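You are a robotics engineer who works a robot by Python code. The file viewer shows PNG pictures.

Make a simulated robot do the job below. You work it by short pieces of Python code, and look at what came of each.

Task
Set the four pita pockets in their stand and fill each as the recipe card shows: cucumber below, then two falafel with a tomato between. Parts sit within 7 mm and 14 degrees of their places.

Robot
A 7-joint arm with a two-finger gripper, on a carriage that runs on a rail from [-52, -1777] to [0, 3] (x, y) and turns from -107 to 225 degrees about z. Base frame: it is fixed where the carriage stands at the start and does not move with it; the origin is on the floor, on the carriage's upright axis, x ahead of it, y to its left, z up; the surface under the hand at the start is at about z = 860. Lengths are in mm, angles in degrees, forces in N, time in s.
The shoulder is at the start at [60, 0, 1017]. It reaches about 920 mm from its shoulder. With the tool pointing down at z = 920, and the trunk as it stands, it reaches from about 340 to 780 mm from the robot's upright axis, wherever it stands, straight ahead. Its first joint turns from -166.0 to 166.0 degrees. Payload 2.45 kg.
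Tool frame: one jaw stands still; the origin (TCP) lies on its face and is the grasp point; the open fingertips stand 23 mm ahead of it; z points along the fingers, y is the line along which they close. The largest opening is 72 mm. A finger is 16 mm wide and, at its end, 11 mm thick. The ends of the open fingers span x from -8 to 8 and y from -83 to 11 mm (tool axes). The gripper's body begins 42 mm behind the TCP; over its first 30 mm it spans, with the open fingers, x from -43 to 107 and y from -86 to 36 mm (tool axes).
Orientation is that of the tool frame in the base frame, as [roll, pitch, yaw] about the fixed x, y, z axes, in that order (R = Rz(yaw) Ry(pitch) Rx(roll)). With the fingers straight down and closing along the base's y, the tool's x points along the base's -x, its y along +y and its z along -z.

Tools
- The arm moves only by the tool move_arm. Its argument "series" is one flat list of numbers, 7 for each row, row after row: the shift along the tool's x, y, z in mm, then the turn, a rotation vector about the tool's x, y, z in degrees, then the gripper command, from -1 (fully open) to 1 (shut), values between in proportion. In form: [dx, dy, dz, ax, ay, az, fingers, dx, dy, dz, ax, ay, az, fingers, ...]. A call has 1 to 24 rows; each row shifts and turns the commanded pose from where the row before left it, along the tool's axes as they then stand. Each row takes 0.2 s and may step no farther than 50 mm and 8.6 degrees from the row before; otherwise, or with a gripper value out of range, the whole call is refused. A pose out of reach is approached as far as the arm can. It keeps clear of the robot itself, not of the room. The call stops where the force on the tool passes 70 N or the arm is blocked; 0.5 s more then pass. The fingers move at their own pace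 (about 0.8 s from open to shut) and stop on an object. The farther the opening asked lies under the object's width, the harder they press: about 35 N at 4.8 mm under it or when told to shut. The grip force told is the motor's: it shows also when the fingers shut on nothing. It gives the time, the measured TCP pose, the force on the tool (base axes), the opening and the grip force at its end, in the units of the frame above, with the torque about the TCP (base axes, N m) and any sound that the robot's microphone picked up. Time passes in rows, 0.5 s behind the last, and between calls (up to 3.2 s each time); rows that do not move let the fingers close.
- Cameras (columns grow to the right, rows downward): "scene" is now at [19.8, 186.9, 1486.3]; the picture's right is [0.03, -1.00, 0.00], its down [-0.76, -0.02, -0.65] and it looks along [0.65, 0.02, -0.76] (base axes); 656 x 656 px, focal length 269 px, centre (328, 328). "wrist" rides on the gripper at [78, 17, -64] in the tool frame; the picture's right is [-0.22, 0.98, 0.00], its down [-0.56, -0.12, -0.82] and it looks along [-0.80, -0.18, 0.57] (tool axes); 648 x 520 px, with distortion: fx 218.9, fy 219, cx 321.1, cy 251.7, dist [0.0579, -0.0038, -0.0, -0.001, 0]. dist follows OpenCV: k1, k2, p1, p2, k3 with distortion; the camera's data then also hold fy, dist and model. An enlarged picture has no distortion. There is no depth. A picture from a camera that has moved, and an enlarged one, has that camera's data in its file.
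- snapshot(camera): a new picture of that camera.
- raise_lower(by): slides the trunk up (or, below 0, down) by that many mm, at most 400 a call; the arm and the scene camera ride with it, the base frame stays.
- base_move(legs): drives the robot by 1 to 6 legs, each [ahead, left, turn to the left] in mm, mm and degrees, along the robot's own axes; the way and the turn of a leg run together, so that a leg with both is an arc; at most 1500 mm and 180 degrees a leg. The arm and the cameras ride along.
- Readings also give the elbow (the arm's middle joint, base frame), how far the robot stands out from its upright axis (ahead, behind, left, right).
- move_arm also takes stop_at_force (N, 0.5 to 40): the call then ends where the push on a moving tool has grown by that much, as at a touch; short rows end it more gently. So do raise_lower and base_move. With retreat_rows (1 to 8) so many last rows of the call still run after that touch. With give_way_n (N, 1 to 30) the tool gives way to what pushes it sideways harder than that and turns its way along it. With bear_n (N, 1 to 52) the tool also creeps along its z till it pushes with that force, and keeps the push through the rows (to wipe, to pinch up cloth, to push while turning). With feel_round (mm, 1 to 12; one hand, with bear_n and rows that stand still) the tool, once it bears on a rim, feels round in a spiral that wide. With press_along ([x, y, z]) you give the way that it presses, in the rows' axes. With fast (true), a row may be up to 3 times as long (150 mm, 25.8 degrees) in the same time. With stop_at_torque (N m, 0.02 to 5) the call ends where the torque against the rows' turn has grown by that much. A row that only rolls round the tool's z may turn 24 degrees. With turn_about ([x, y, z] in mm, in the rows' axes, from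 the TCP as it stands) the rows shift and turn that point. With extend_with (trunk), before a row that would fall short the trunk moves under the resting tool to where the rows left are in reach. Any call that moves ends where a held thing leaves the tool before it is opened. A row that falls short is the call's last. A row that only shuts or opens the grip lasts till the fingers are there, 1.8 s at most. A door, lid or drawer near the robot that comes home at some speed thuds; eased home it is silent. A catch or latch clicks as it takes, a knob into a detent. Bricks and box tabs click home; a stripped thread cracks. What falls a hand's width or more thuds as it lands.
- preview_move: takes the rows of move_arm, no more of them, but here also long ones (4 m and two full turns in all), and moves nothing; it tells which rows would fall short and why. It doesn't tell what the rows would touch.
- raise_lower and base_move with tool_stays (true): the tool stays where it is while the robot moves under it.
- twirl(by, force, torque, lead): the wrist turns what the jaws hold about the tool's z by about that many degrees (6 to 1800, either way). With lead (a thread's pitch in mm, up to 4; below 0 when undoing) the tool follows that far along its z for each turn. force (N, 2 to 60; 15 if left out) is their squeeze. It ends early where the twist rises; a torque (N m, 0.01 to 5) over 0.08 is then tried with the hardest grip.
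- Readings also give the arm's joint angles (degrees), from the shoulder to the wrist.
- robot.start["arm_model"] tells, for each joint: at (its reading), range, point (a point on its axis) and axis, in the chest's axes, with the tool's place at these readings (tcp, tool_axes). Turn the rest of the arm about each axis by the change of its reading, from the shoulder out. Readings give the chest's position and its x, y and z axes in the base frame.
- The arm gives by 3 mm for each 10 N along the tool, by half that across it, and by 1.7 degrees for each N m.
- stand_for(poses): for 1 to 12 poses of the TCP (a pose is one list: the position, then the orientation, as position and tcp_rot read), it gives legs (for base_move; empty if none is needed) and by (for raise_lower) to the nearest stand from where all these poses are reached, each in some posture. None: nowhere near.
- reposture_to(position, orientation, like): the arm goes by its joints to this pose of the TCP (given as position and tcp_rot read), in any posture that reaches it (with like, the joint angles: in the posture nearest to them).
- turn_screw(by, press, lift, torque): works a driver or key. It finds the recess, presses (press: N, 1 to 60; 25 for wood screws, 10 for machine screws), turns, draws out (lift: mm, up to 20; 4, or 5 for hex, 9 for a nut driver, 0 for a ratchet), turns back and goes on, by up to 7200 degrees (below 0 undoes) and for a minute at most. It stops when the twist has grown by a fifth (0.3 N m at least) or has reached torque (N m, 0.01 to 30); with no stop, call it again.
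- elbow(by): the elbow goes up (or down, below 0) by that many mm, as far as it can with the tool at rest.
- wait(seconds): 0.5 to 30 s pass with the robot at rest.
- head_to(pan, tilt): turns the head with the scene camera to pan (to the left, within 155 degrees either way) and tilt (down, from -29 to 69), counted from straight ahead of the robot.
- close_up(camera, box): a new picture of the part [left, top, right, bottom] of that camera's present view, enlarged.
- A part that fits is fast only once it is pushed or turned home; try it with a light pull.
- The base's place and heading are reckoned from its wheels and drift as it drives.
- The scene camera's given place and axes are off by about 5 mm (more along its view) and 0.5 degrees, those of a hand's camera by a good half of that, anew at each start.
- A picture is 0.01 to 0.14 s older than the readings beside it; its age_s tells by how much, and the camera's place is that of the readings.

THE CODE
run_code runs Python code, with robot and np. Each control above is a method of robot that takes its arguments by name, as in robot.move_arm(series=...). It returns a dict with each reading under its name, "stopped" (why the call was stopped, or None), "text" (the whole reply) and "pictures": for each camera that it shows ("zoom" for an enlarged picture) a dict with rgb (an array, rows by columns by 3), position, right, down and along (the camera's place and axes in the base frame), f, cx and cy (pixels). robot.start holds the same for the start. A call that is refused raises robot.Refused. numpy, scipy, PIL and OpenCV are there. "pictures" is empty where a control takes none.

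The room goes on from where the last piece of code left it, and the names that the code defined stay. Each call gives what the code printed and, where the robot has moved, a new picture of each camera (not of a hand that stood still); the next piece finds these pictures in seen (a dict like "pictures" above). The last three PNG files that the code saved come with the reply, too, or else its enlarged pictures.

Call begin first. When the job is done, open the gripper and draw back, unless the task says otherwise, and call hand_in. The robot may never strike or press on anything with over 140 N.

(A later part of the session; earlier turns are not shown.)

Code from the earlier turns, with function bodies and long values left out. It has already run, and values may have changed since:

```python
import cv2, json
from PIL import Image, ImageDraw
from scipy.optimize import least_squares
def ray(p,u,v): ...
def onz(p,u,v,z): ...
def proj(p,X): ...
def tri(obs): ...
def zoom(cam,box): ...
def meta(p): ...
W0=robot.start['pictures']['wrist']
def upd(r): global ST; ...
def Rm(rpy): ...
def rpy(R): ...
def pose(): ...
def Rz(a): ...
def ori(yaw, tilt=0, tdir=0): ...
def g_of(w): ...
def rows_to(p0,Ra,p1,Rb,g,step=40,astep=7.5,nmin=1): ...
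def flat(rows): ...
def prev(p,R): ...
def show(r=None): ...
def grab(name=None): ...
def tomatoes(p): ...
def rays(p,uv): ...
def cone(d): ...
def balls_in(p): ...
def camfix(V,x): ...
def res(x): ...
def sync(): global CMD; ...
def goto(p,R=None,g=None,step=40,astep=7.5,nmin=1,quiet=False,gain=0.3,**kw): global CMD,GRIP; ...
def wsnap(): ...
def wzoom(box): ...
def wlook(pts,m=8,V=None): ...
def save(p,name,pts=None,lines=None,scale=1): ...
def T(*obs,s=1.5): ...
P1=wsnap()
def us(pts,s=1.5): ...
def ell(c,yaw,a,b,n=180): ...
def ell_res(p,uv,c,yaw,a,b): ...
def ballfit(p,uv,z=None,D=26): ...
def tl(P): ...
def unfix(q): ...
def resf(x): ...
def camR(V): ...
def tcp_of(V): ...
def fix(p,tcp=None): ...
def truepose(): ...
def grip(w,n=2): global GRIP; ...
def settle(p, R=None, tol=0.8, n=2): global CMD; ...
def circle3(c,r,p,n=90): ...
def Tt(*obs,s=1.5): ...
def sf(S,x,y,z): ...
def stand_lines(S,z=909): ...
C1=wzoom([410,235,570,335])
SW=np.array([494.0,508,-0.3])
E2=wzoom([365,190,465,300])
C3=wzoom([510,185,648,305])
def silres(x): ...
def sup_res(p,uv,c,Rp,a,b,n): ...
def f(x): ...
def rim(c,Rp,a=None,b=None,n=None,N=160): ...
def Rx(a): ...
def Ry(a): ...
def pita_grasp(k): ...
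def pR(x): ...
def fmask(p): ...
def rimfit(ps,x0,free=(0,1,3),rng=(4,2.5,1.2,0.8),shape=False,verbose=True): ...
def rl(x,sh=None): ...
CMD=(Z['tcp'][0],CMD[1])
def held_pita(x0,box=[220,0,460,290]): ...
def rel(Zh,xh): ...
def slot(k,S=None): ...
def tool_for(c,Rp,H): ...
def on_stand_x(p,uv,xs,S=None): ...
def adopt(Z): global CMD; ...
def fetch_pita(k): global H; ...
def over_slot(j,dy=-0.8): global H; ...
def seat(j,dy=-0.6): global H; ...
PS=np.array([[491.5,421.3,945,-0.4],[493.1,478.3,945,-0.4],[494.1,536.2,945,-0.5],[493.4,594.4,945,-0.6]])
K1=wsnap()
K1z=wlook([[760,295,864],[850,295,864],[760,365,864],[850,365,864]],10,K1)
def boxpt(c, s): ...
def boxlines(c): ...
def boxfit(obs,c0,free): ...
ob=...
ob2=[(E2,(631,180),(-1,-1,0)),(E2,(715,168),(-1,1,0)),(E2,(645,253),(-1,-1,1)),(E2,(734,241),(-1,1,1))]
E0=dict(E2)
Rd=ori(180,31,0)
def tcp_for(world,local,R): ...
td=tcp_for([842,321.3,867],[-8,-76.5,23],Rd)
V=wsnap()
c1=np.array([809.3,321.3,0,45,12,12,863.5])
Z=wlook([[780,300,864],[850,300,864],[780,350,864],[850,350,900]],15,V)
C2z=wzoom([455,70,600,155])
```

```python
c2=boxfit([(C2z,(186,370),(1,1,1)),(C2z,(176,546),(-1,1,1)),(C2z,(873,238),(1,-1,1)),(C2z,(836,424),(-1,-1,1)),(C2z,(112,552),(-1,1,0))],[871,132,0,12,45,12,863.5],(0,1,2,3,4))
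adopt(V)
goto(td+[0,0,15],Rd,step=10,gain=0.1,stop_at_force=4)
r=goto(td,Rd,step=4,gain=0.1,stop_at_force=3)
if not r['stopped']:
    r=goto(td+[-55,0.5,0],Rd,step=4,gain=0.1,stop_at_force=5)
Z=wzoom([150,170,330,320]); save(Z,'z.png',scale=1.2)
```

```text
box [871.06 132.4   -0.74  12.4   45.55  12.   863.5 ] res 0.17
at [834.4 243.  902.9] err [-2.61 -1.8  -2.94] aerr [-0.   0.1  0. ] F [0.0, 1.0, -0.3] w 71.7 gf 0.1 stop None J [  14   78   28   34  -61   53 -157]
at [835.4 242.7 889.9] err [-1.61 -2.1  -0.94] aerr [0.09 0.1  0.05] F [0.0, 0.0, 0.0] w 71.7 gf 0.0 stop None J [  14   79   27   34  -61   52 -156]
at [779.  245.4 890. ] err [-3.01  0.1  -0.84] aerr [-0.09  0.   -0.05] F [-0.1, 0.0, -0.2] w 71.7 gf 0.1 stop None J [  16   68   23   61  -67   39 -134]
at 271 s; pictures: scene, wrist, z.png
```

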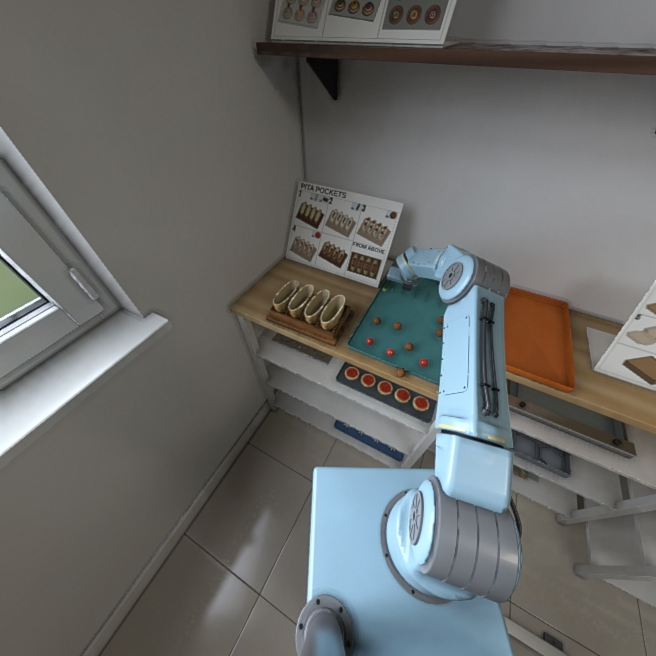

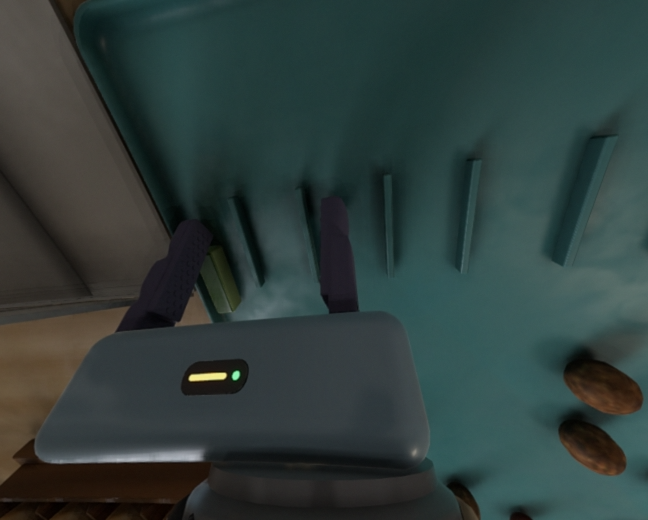

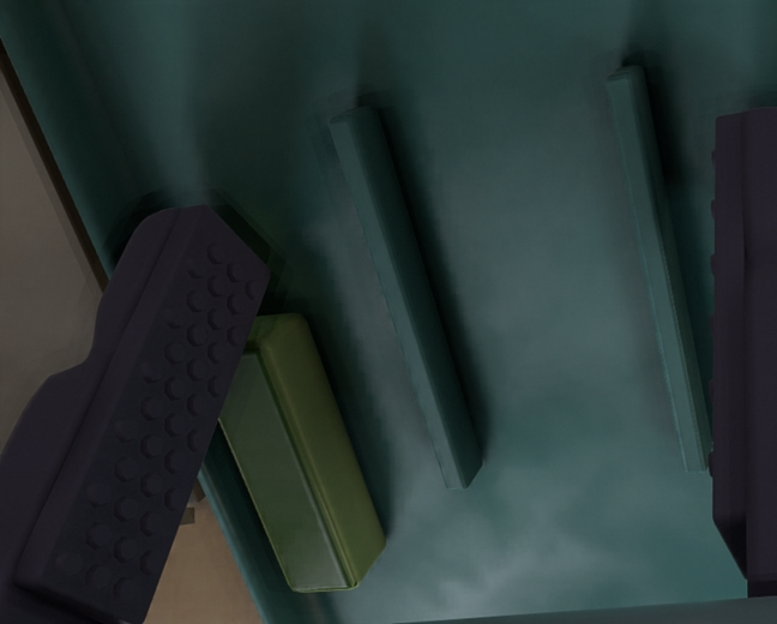

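```python
r=goto(td+[-125,1,0],Rd,step=4,gain=0.1,stop_at_force=5)
goto(td+[-120,1,40],Rd,step=15,gain=0.1)
V=wsnap()
Z=wlook([[650,300,864],[720,300,864],[650,350,864],[720,350,876]],8,V); save(Z,'k1.png',scale=1.2); K1b=Z
CL=45.3
Rc=Rz(-0.7)@ori(180,31,0)
tc=tcp_for([869.5,132.4,871.0],[0,-(CL/2+2.5),23],Rc); print(tc,prev(tc,Rc))
goto([760,150,945],Rc,g=g_of(56),gain=0.15)
goto(tc+[-12,0,32],Rc,step=20,gain=0.15)
V=wsnap(); Z=wlook(np.concatenate(boxlines(c2)),25,V); save(Z,'z.png',lines=boxlines(c2),scale=1.5)
```

```text
at [710.  243.3 889.6] err [-2.01 -2.5  -1.24] aerr [0.  0.1 0. ] F [-0.3, -0.4, 0.3] w 71.7 gf 0.0 stop None J [  12   58   15   82  -73   27 -111]
at [714.6 244.9 931.1] err [-2.41 -0.9   0.26] aerr [-0.09  0.2  -0.05] F [0.5, 0.5, 0.9] w 71.7 gf 0.0 stop None J [  15   55   19   81  -69   32 -119]
[857.35 107.4  890.71] every row is in reach
at [759.8 149.3 945.6] err [-0.2 -0.7  0.6] aerr [-0.17  0.    0.3 ] F [-0.5, 0.3, -0.7] w 55.6 gf 0.1 stop None J [  26   57   24   76  -65   33 -135]
at [843.9 106.5 921.1] err [-1.45 -0.9  -1.61] aerr [-0.08  0.1   0.15] F [-0.7, 0.3, -0.1] w 55.6 gf 0.1 stop None J [  29   72   31   47  -60   46 -161]
at 279 s; pictures: scene, wrist, k1.png, z.png
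```

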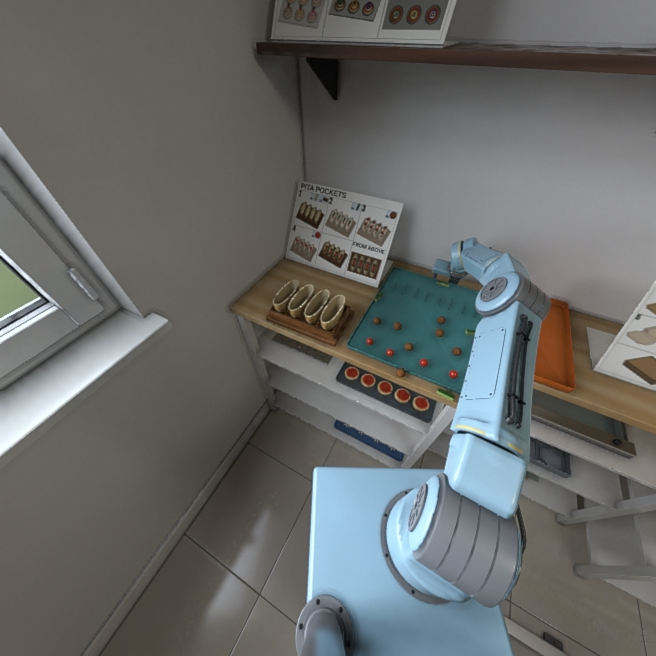

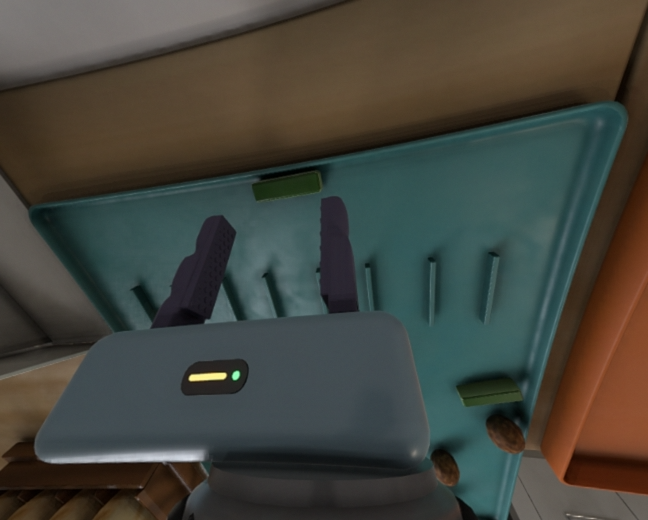

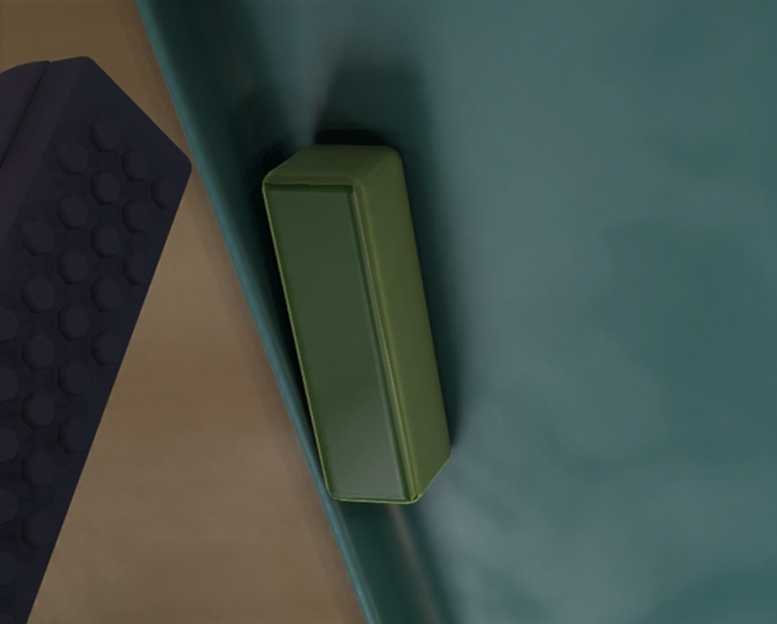

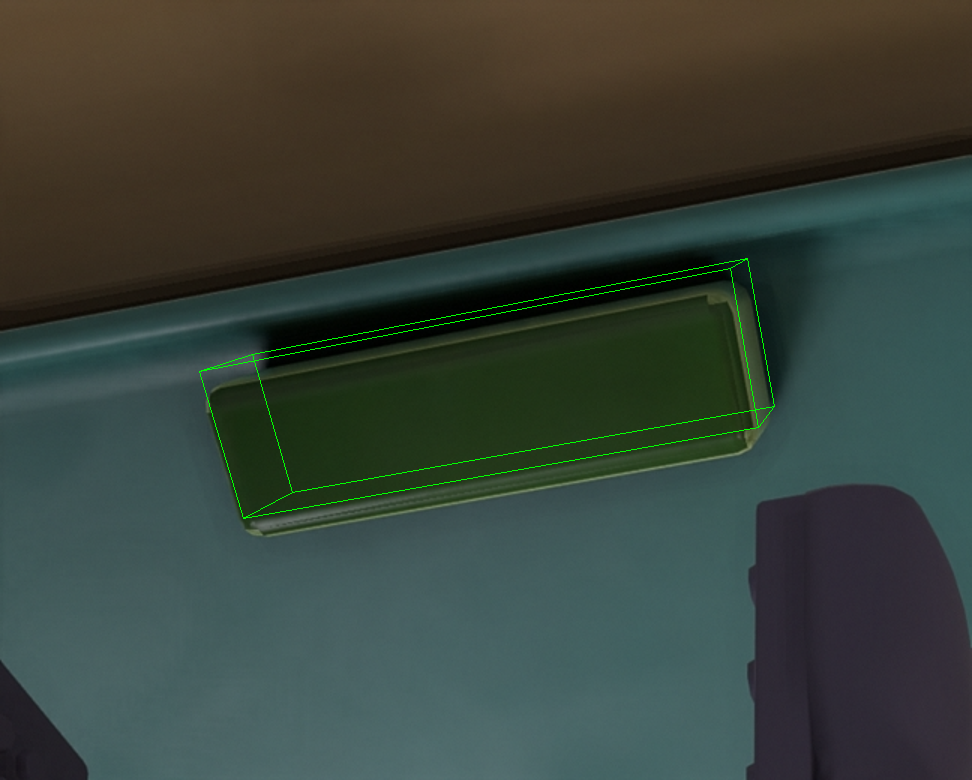

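```python
adopt(V)
tc=tcp_for([868.5,132.3,870.3],[0,-(CL/2+2.2),23],Rc)
goto(tc+[-3,0,12],Rc,step=10,gain=0.1,stop_at_force=4)
r=goto(tc,Rc,step=3,gain=0,stop_at_force=3)
grip(48); grip(43)
Z=wzoom([200,150,380,290]); save(Z,'z.png',scale=1.3)
```

```text
at [851.6 106.  902.5] err [-1.75 -1.6   0.49] aerr [-0.09  0.    0.25] F [-0.6, -1.0, 0.3] w 55.6 gf 0.0 stop None J [  28   75   31   42  -60   46 -163]
at [854.9 106.6 890.4] err [-1.45 -1.    0.39] aerr [-0.17  0.    0.2 ] F [-0.7, -0.6, 0.1] w 55.6 gf 0.1 stop None J [  27   77   31   40  -60   47 -164]
grip ask 48 -> 47.8 gf 0.0 F [-0.6, 0.0, 0.4] None
grip ask 43 -> 45.4 gf 15.3 F [0.3, -0.1, -0.6] None
at 283 s; pictures: scene, wrist, z.png
```

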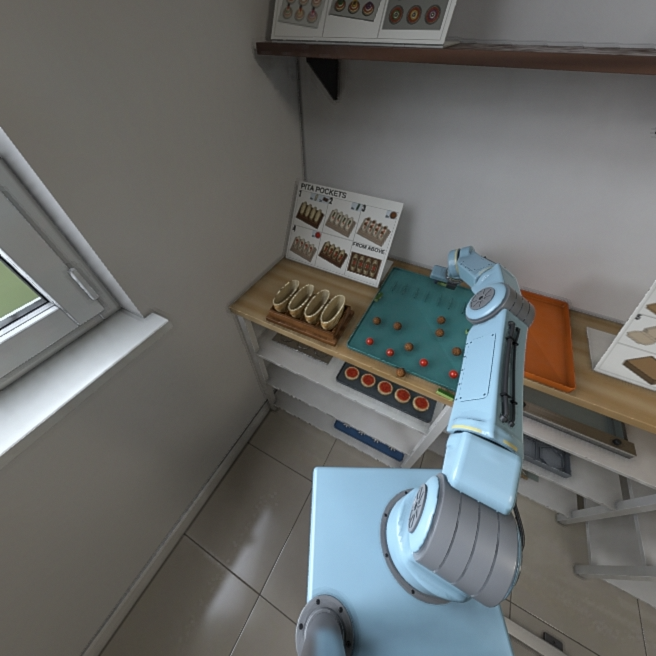

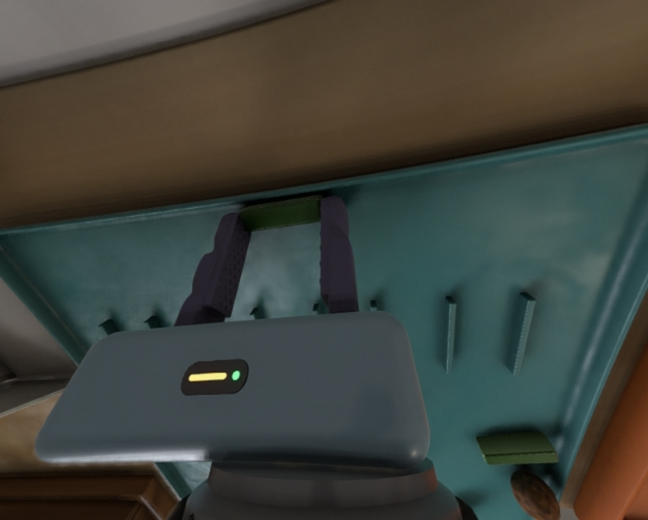

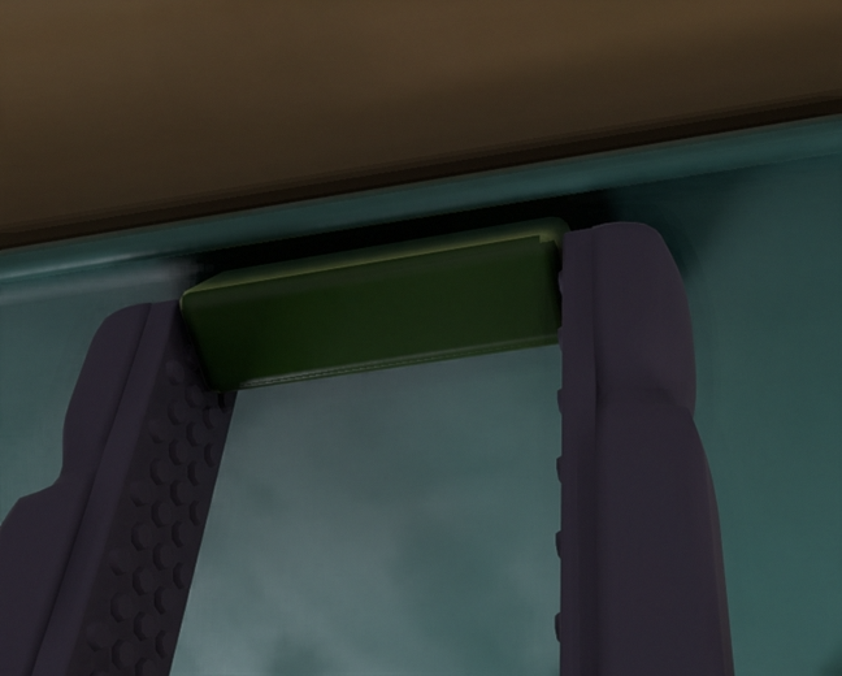

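```python
goto(tc+[-8,0,35],Rc,step=10,gain=0.1)
t3=np.array([690,175,tc[2]])
goto(t3+[0,0,35],Rc,step=25,gain=0.15)
goto(t3+[0,0,7],Rc,step=10,gain=0.15,stop_at_force=3)
goto(t3+[0,0,-4],Rc,step=1.5,gain=0,stop_at_force=2.5)
grip(54)
p,R=CMD
goto(p+[0,-2,0],R,quiet=True,gain=0)
goto(p+[-5,-3,60],R,step=15,gain=0.15)
goto([680,220,1000],ori(90,5,0),gain=0.15,quiet=True)
goto([700,225,935],ori(0),gain=0.15)
V=wsnap(); Z=wlook([[690,170,864],[712,170,864],[690,230,876],[712,230,876]],15,V); save(Z,'z.png',scale=1.5)
```

```text
at [846.8 107.7 925. ] err [-1.55  0.1  -0.01] aerr [ 0.08 -0.3   0.15] F [0.8, 0.5, -0.9] w 45.4 gf 15.3 stop None J [  28   72   30   46  -59   46 -162]
at [690.3 175.1 923.6] err [ 0.3   0.1  -1.41] aerr [-0.17 -0.1  -0.4 ] F [-0.3, -0.9, 0.0] w 45.4 gf 15.8 stop None J [  18   50   13   93  -75   22 -108]
at [689.8 175.6 895.3] err [-0.2   0.6  -1.71] aerr [-0.17 -0.1  -0.4 ] F [0.1, 0.6, 0.2] w 45.4 gf 15.5 stop None J [  15   53    9   93  -78   18 -101]
at [688.8 174.6 888.9] err [-1.2  -0.4   2.89] aerr [-0.17 -0.1  -0.4 ] F [0.3, 0.2, 0.5] w 45.4 gf 15.1 stop stopped in row 6: the force on the tool changed by as much as was asked; the commanded pose now lies on the row's line, as far along as the tool got J [ 15  53   8  93 -79  17 -99]
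grip ask 54 -> 54.0 gf 0.2 F [0.6, -0.7, -0.4] None
at [683.8 170.6 948.8] err [ 0.  -1.  -0.1] aerr [0.09 0.1  0.75] F [-0.6, 0.5, -1.6] w 54.0 gf 0.0 stop None J [  20   47   16   94  -72   23 -113]
at [698.8 225.9 936. ] err [-1.2  0.9  1. ] aerr [ 0.2 -0.2  0.2] F [0.0, -0.5, -0.7] w 54.0 gf 0.0 stop None J [  8  61   1  58 -21  72  -3]
at 298 s; pictures: scene, wrist, z.png
```

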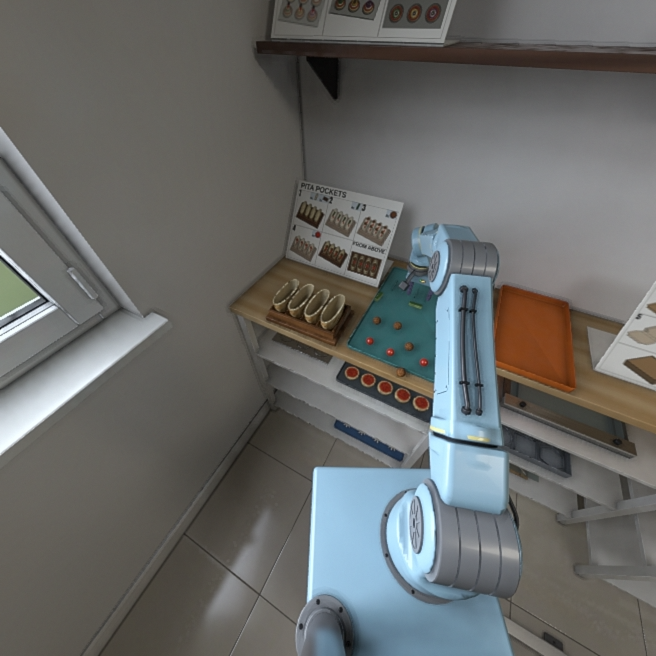

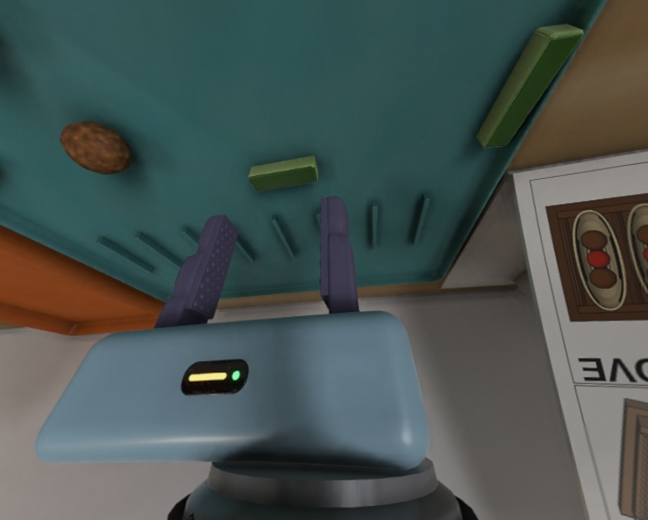

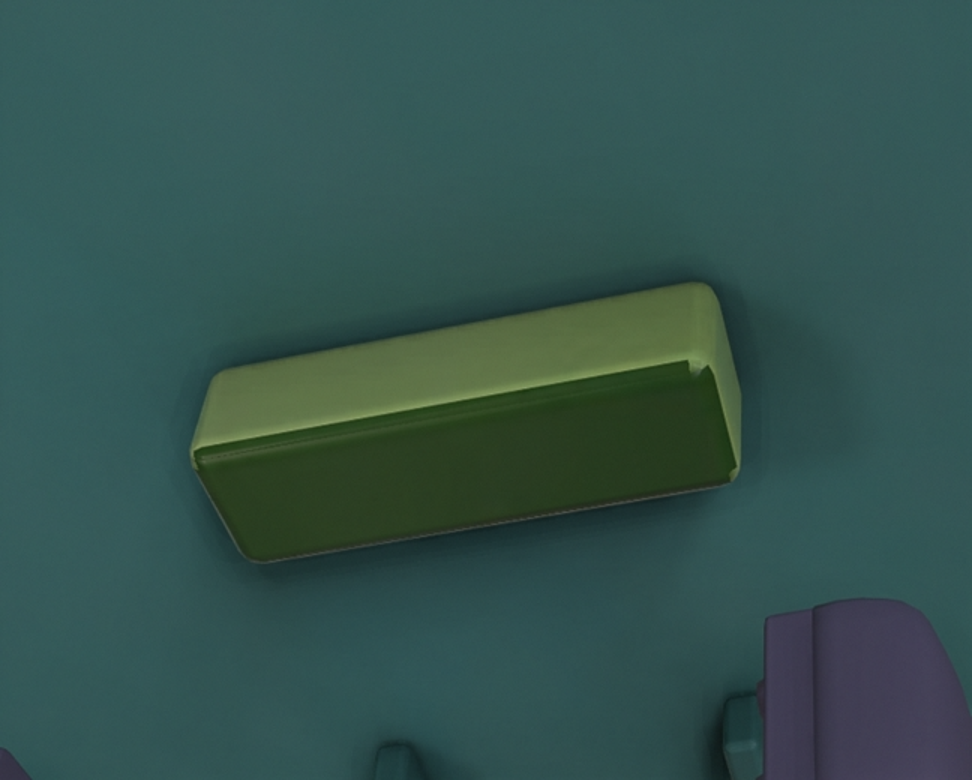

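```python
def cmask(p):
    a=cv2.GaussianBlur(p['rgb'].astype(np.float32),(0,0),1.0);s=a.sum(2)+5
    m=(((a[...,1]-a[...,2])/s>0.075)&(a[...,1]>a[...,0]*1.0)).astype(np.uint8)
    m=cv2.morphologyEx(m,cv2.MORPH_CLOSE,np.ones((5,5)));m=cv2.morphologyEx(m,cv2.MORPH_OPEN,np.ones((5,5)))
    n,lab,st,c=cv2.connectedComponentsWithStats(m);i=1+np.argmax(st[1:,4]);return lab==i
DIRS=np.stack([np.cos(np.linspace(0,2*np.pi,72,endpoint=False)),np.sin(np.linspace(0,2*np.pi,72,endpoint=False))],1)
SPH=np.array([[np.cos(a)*np.cos(b),np.sin(a)*np.cos(b),np.sin(b)] for a in np.linspace(0,2*np.pi,16,endpoint=False) for b in np.linspace(-1.5,1.5,9)])
def cfit(p,c0,free=(0,1,2),rr=1.3):
    m=cmask(p);v,u=np.nonzero(m);hull=cv2.convexHull(np.stack([u,v],1).astype(np.int32))[:,0].astype(float)
    sup=(hull@DIRS.T).max(0);c0=np.array(c0,float);free=list(free)
    def f(x):
        c=c0.copy();c[free]=x;k=c.copy();k[3:6]-=2*rr;k[6]+=rr
        P=np.array([boxpt(k,(a,b,h)) for a in(1,-1) for b in(1,-1) for h in(0,1)])
        P=(P[:,None]+rr*SPH[None]).reshape(-1,3)
        return (proj(p,P)@DIRS.T).max(0)-sup
    s=least_squares(f,c0[free],loss='soft_l1',f_scale=2);c=c0.copy();c[free]=s.x
    print('cuc',c,'res px',np.std(s.fun).round(1));return c
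cc=cfit(Z,[701,200,90,46,12,12,863.5],(0,1,2,3,4,5))
cc=cfit(Z,[701,200,90,46,12,12,863.5],(0,1,2,6))
save(Z,'z.png',lines=boxlines(cc),scale=1.2)
```

```text
cuc [703.36 197.54  88.66  46.09  12.4   12.4  863.5 ] res px 0.5
cuc [702.48 197.98  88.67  46.    12.    12.   865.03] res px 1.0
at 298 s; pictures: z.png
```

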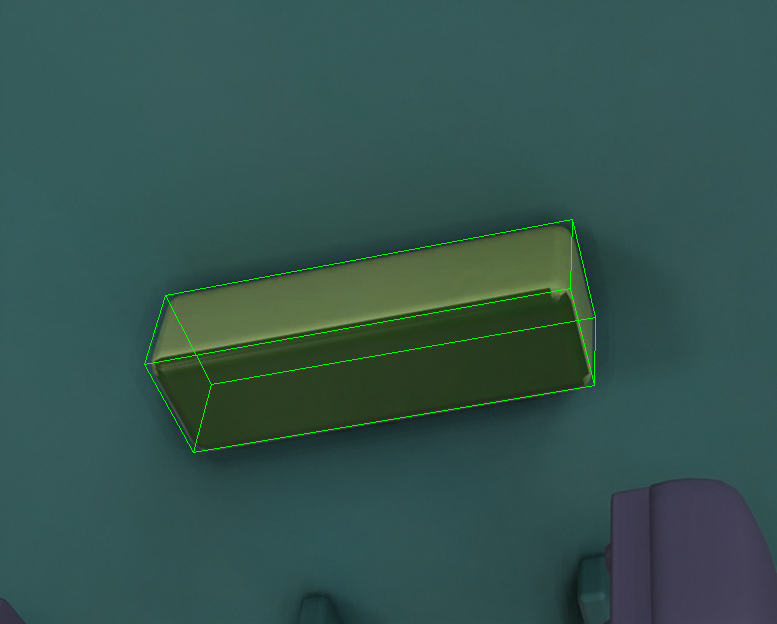

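```python
CL=46
def pick_cuc(c,yaw,Z,ztip=6.3):
    adopt(Z); R=ori(yaw)
    tg=tcp_for([c[0],c[1],c[6]+ztip],[0,-(CL/2+1.8),23],R)
    goto(tg+[0,0,16],R,g=g_of(54),step=12,gain=0.1,stop_at_force=4)
    r=goto(tg,R,step=4,gain=0,stop_at_force=3); assert not r['stopped']
    grip(48); r=grip(43); assert r['width']>44
    goto(tg+[0,0,30],R,step=10,gain=0.1)
    Zh=wzoom([225,170,345,260]); p,Rt=Zh['tcp']
    return Zh
def over_pita(j,local,z=978):
    # hover with the held point 'local' (tool frame) over pocket j, then refit the rim
    R=ori(90+PS[j,3]); p,Rc_=CMD
    goto([p[0],p[1],max(p[2],1000)],Rc_,step=25,gain=0.15,quiet=True)
    t=tcp_for([PS[j,0],PS[j,1],0],local,R); t[2]=1000
    goto([560,340,1005],R,gain=0.15,quiet=True)
    goto(t,R,gain=0.15,quiet=True); t[2]=z
    goto(t,R,step=12,gain=0.15)
    return look_pita(j)
def look_pita(j):
    V=wsnap(); Z=wlook(rim(PS[j,:3],Rz(PS[j,3])),10,V)
    x=rimfit([Z],PS[j],free=(0,1,2,3),rng=(3,2,1.2,0.8))
    save(Z,'pita.png',lines=rl(x),scale=1.3)
    return Z,x
cc=np.array([703.2,197.6,88.7,46,12.3,12.3,863.7])
Zh=pick_cuc(cc,-1.3,Z)
def held_box(Zh,dx=0,dz=23.2):
    p,R=Zh['tcp']; c=p+R@np.array([dx,-22.7,dz]); yaw=np.degrees(np.arctan2(R[1,1],R[0,1]))
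    return np.array([c[0],c[1],yaw,46,12.3,12.3,c[2]-6.15])
save(Zh,'h.png',lines=boxlines(held_box(Zh)),scale=1.2)
Zp,xp=over_pita(3,[0,-22.7,23])
```

```text
at [702.5 222.2 908.7] err [-1.26 -0.19 -0.3 ] aerr [ 0.3  -0.01  0.6 ] F [0.4, 0.6, 0.2] w 54.0 gf 0.1 stop None J [  8  63   1  58 -20  69  -1]
at [703.2 220.1 891.7] err [-0.56 -2.29 -1.3 ] aerr [ 0.2 -0.1  0.1] F [0.7, 0.0, 0.0] w 54.0 gf 0.0 stop None J [  9  65   1  58 -19  68   0]
grip ask 48 -> 48.1 gf 0.0 F [-1.1, 0.2, -0.2] None
grip ask 43 -> 45.5 gf 14.6 F [-0.4, -1.1, -0.7] None
at [703.4 221.1 922.6] err [-0.36 -1.29 -0.4 ] aerr [ 0.2 -0.1  0.1] F [0.0, -0.4, 0.3] w 45.5 gf 14.1 stop None J [  8  62   0  58 -20  71  -1]
at [468.1 593.4 978.3] err [-2.6  -1.24  0.3 ] aerr [ 0.1 -0.   0.2] F [0.2, 0.3, -0.2] w 45.5 gf 14.6 stop None J [-24  65  16  43 -41  88 -55]
rim [493.69 595.   944.93  -0.67   0.     0.  ] n 236 mad 0.1
at 311 s; pictures: scene, wrist, h.png, pita.png
```

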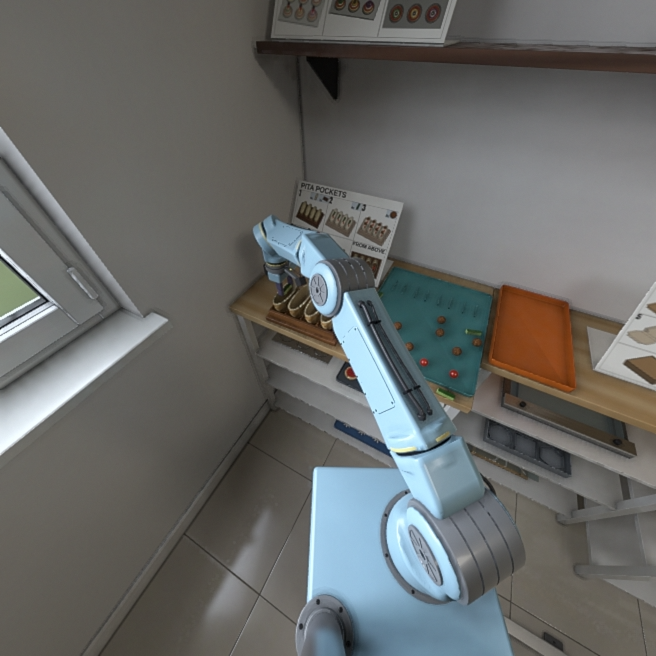

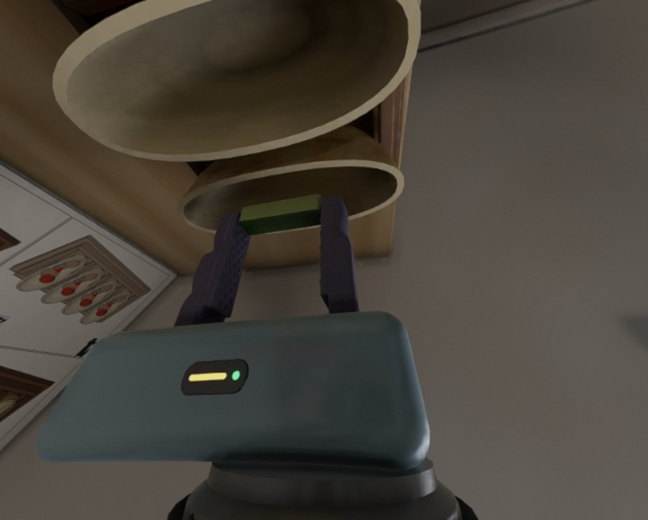

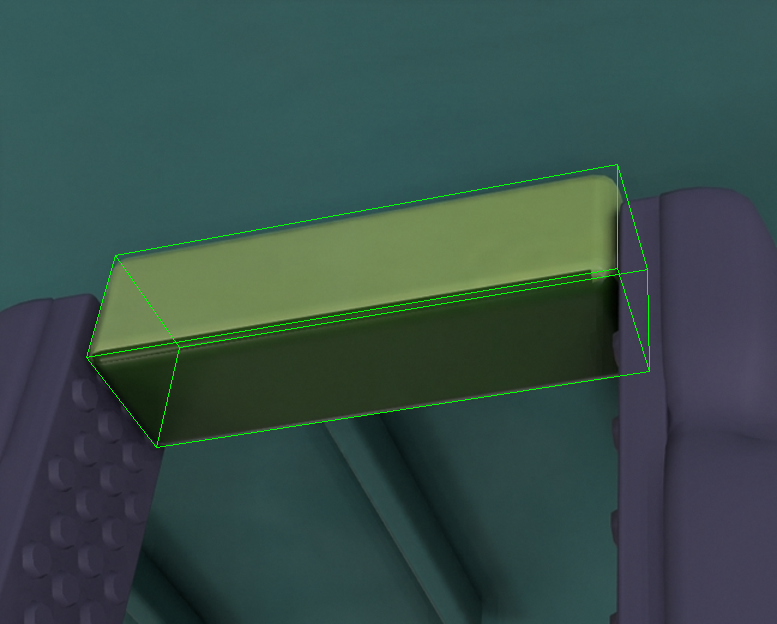

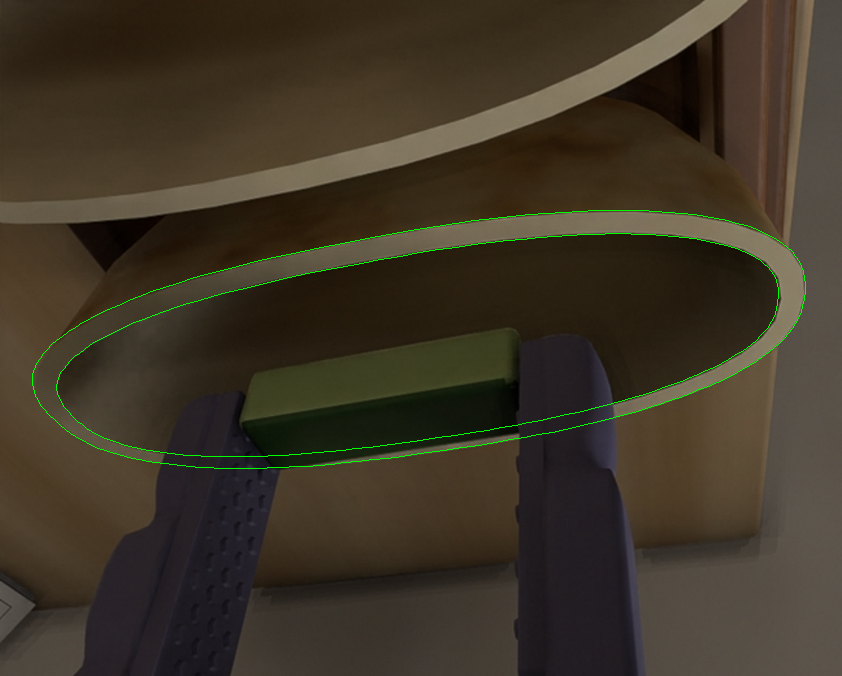

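```python
def lower_cuc(j,Zp,xp,dx=0):
    adopt(Zp); R=ori(90+xp[3]); dz=xp[2]-945
    t=tcp_for([xp[0],xp[1],0],[dx,-22.7,23],R)
    t[2]=950+dz; r=goto(t,R,step=10,gain=0,stop_at_force=3); assert not r['stopped']
    t[2]=922+dz; r=goto(t,R,step=6,gain=0,stop_at_force=2.5); assert not r['stopped']
    t[2]=908+dz; r=goto(t,R,step=1.2,gain=0,stop_at_force=2)
    Z,x=look_pita(j); p,_=Z['tcp']
    print('tcp rel. to rim',p-x[:3]); return Z,x
Zl,xl=lower_cuc(3,Zp,xp)
```

```text
at [469.2 595.2 951.5] err [-1.79 -0.07  1.57] aerr [ 0.1  -0.1   0.27] F [0.0, 0.5, -0.6] w 45.5 gf 14.0 stop None J [-24  67  16  43 -40  85 -54]
at [469.2 594.8 922.2] err [-1.79 -0.47  0.27] aerr [ 0.1  -0.1   0.27] F [0.0, -0.5, 1.4] w 45.5 gf 14.1 stop None J [-24  69  16  44 -39  81 -52]
at [468.9 595.4 914.4] err [-2.09  0.13  6.47] aerr [ 0.1  -0.1   0.27] F [1.1, -0.1, 0.0] w 45.5 gf 14.0 stop stopped in row 8: the force on the tool changed by as much as was asked; the commanded pose now lies on the row's line, as far along as the tool got J [-24  69  16  44 -39  81 -52]
rim [492.93 595.98 944.95  -0.81   0.     0.  ] n 162 mad 0.1 
tcp rel. to rim [-22.9    0.08 -29.7 ]
at 316 s; pictures: scene, wrist, pita.png
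```

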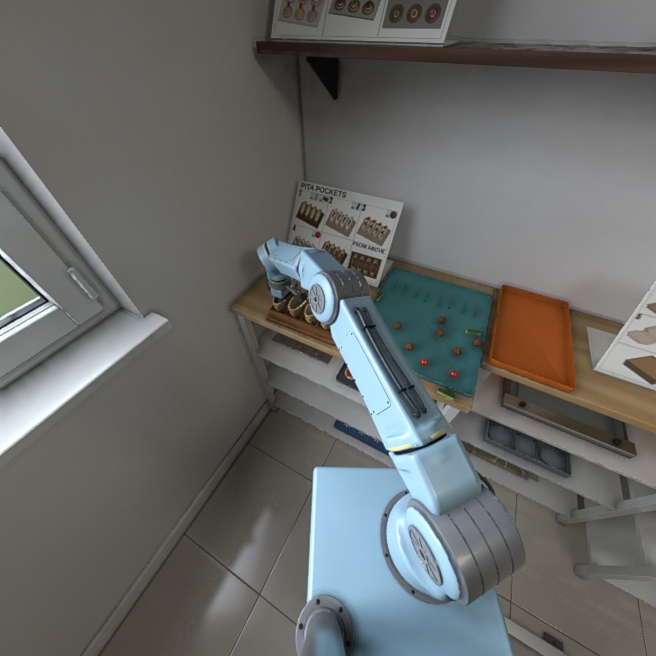

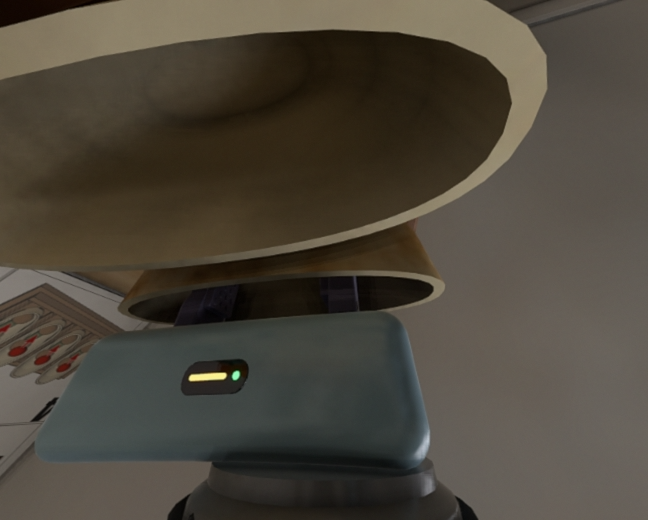

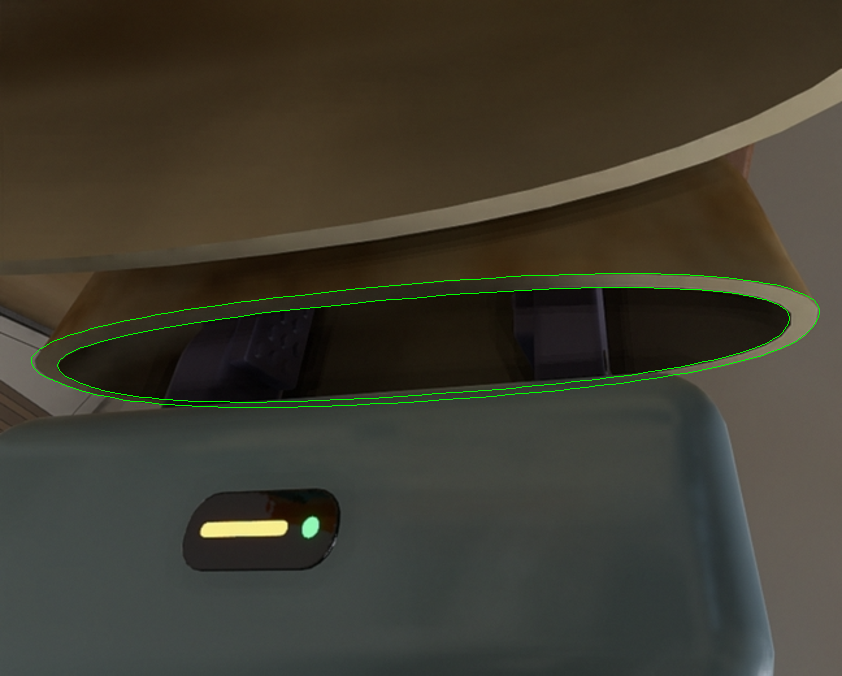

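```python
def release_cuc():
    p,R=CMD
    goto(p+[0,0,0.7],R,quiet=True,gain=0)
    grip(49)
    goto(p+[0,0,1.5]+R@np.array([0,1.3,0]),R,quiet=True,gain=0)
    goto(p+[0,0,14]+R@np.array([0,1.5,0]),R,step=4,quiet=True,gain=0)
    goto([p[0]-1.5,p[1],1000],R,step=15,gain=0.15)
def peek(j,name='peek.png'):
    # camera (84 mm to the -y side of the TCP, looking +y) over pocket j, tool leaning outward
    R=ori(90,22,90)
    t=tcp_for([PS[j,0]+0,PS[j,1]-8,1075],[84,18,-65],R)
    goto(t,R,gain=0.15,g=g_of(72))
    V=wsnap(); Z=wlook(rim(PS[j,:3],Rz(PS[j,3])),6,V)
    x=rimfit([Z],PS[j],free=(0,1,2,3),rng=(3,2,1.2,0.8))
    return Z,x
release_cuc()
R=ori(90,22,90); print(tcp_for([PS[3,0],PS[3,1]-8,1075],[84,18,-65],R), prev(tcp_for([PS[3,0],PS[3,1]-8,1075],[84,18,-65],R),R))
```

```text
grip ask 49 -> 49.0 gf 0.3 F [1.0, 0.2, -0.3] None
at [ 468.2  595.4 1000.5] err [0.8 0.  0.5] aerr [0. 0. 0.] F [0.3, 0.2, 0.3] w 49.0 gf 0.0 stop None J [-24  64  15  41 -41  91 -58]
[ 511.4   688.63 1046.2 ] would fall short: row 1, 2 (row 1: the arm is stretched; short by 6.0 mm and 1.0 degrees; no clear posture reaches the last pose from here; it does with the tool turned by [21.0, -20.0, -8.0] degrees about the base axes; with extend_with the robot looks for a place from which the rows are in reach)
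at 320 s; pictures: scene, wrist
```

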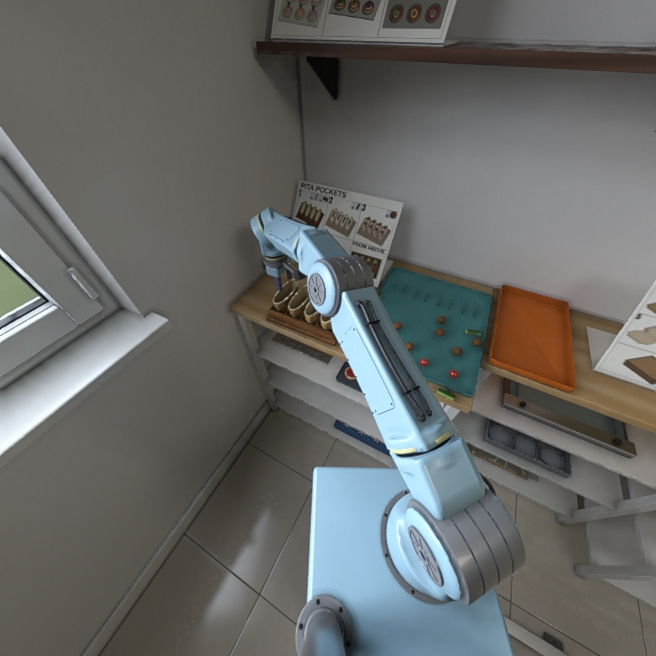

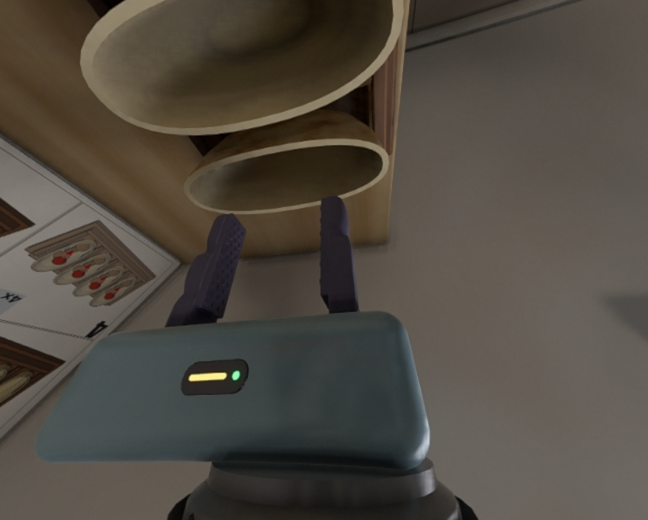

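```python
def peek(j,name='peek.png',cam=None):
    R=ori(180,27,10)
    t=tcp_for(cam if cam is not None else [PS[j,0]+15,PS[j,1],1095],[84,18,-65],R)
    goto(t,R,gain=0.15,g=g_of(72),quiet=True)
    V=wsnap(); Z=wlook(rim(PS[j,:3],Rz(PS[j,3])),4,V)
    x=rimfit([Z],PS[j],free=(0,1,2,3),rng=(3,2,1.2,0.8))
    return Z,x
goto([470,570,1015],ori(100,8,30),gain=0.15,quiet=True)
Zk,xk=peek(3)
nom=np.array([xk[0],xk[1],xk[3],46,12.3,12.3,xk[2]-61])
cq=cfit(Zk,nom,(0,1,2,6))
print('rel',cq[:2]-xk[:2],cq[6]-xk[2])
save(Zk,'peek.png',lines=rl(xk)+boxlines(nom),scale=1.5)
Zk2=wlook(np.concatenate(boxlines(nom)),12); save(Zk2,'peek2.png',scale=1.2)
```

```text
rim [497.56 596.83 944.92  -0.77   0.     0.  ] n 245 mad 0.08 
cuc [494.45 596.68  -0.71  46.    12.3   12.3  877.22] res px 0.5
rel [-3.11 -0.14] -67.69666389109693
at 324 s; pictures: scene, wrist, peek.png, peek2.png
```

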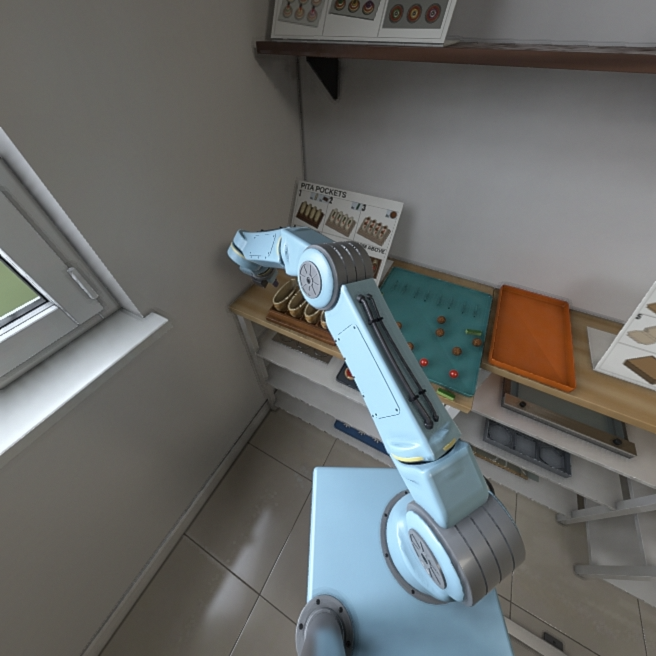

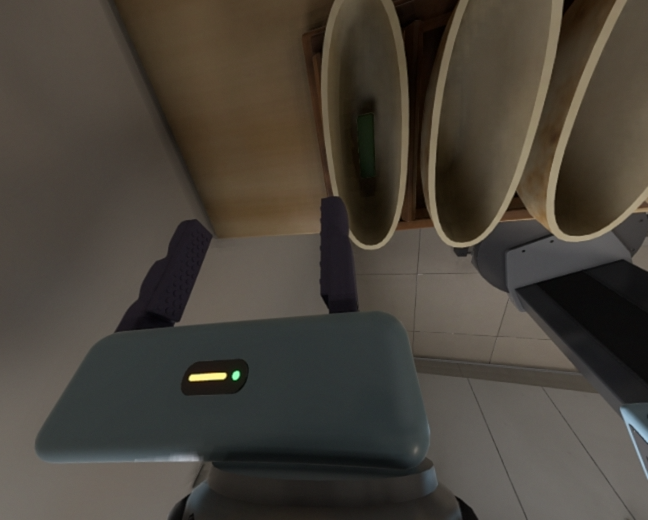

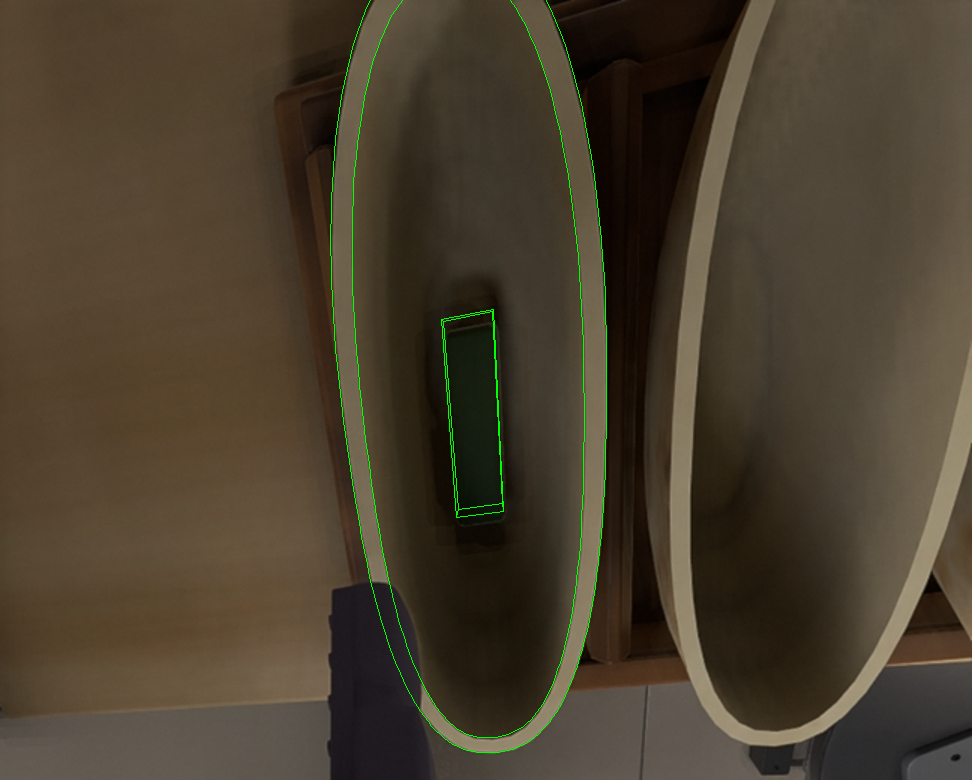

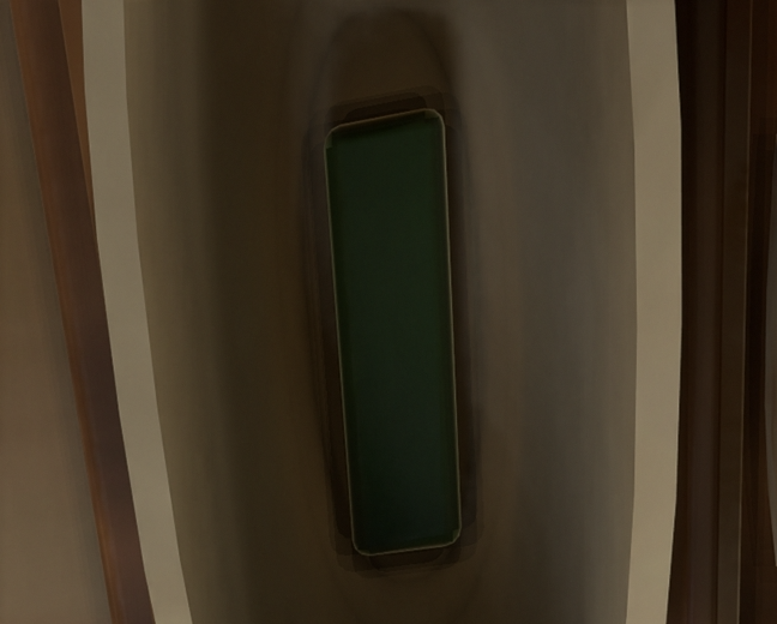

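```python
V=wsnap()
xs=[rimfit([V],PS[j]+[1,1,0,0],free=(0,1,2,3),rng=(4,3,2,1.2)) for j in (1,2,3)]
Zw=wzoom([290,0,648,290])
xs=[rimfit([Zw],x,free=(0,1,2,3),rng=(3,2,1.2,0.8)) for x in xs]
save(Zw,'z.png',lines=stand_lines(SW)+sum([rl(x) for x in xs],[]),scale=1.5)
```

```text
rim [493.57 477.92 945.02  -0.3    0.     0.  ] n 150 mad 0.09 
rim [494.77 536.92 945.1   -0.45   0.     0.  ] n 228 mad 0.1 
rim [497.87 596.93 944.82  -0.83   0.     0.  ] n 239 mad 0.13 
rim [492.74 477.33 944.25  -0.16   0.     0.  ] n 159 mad 0.09 
rim [494.4  536.84 945.06  -0.44   0.     0.  ] n 235 mad 0.08 
rim [497.57 596.85 944.91  -0.77   0.     0.  ] n 244 mad 0.07
at 324 s; pictures: z.png
```

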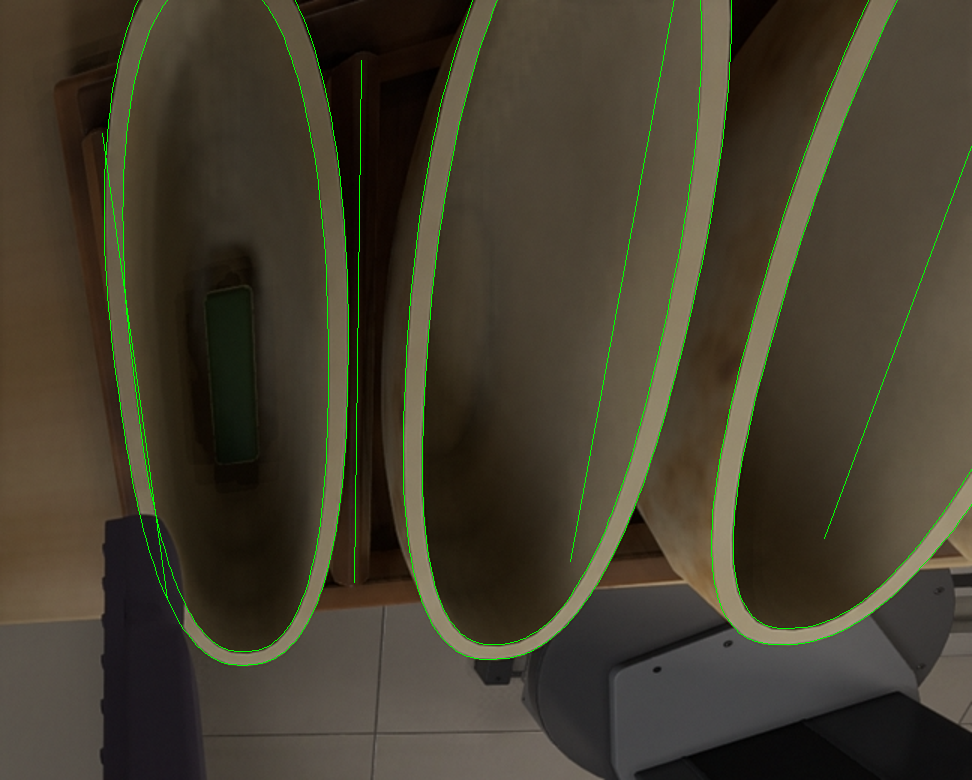

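```python
def rectify(p,name,scale=6):
    o0=np.array([743,355.7,863.]);e1=np.array([0,-1,0.]);e2=np.array([0.579,0,1]);e2/=np.linalg.norm(e2);n=np.cross(e1,e2)
    h,w=p['rgb'].shape[:2];d=rays(p,[(0,0),(w,0),(w,h),(0,h)]);o=np.array(p['position'])
    X=o+d*(((o0-o)@n)/(d@n))[:,None];a=(X-o0)@e1;b=(X-o0)@e2
    A,B=np.meshgrid(np.arange(a.min(),a.max(),1/scale),np.arange(b.max(),b.min(),-1/scale))
    uv=proj(p,(o0+A[...,None]*e1+B[...,None]*e2).reshape(-1,3)).reshape(A.shape+(2,)).astype(np.float32)
    im=cv2.remap(p['rgb'].astype(np.uint8),uv[...,0],uv[...,1],cv2.INTER_CUBIC)
    Image.fromarray(np.clip(im*1.5,0,255).astype(np.uint8)).save(name);print(im.shape)
rectify(C1,'r1.png',5);rectify(C3,'r3.png',6)
```

```text
(800, 866, 3)
(706, 674, 3)
at 324 s; pictures: r1.png, r3.png
```

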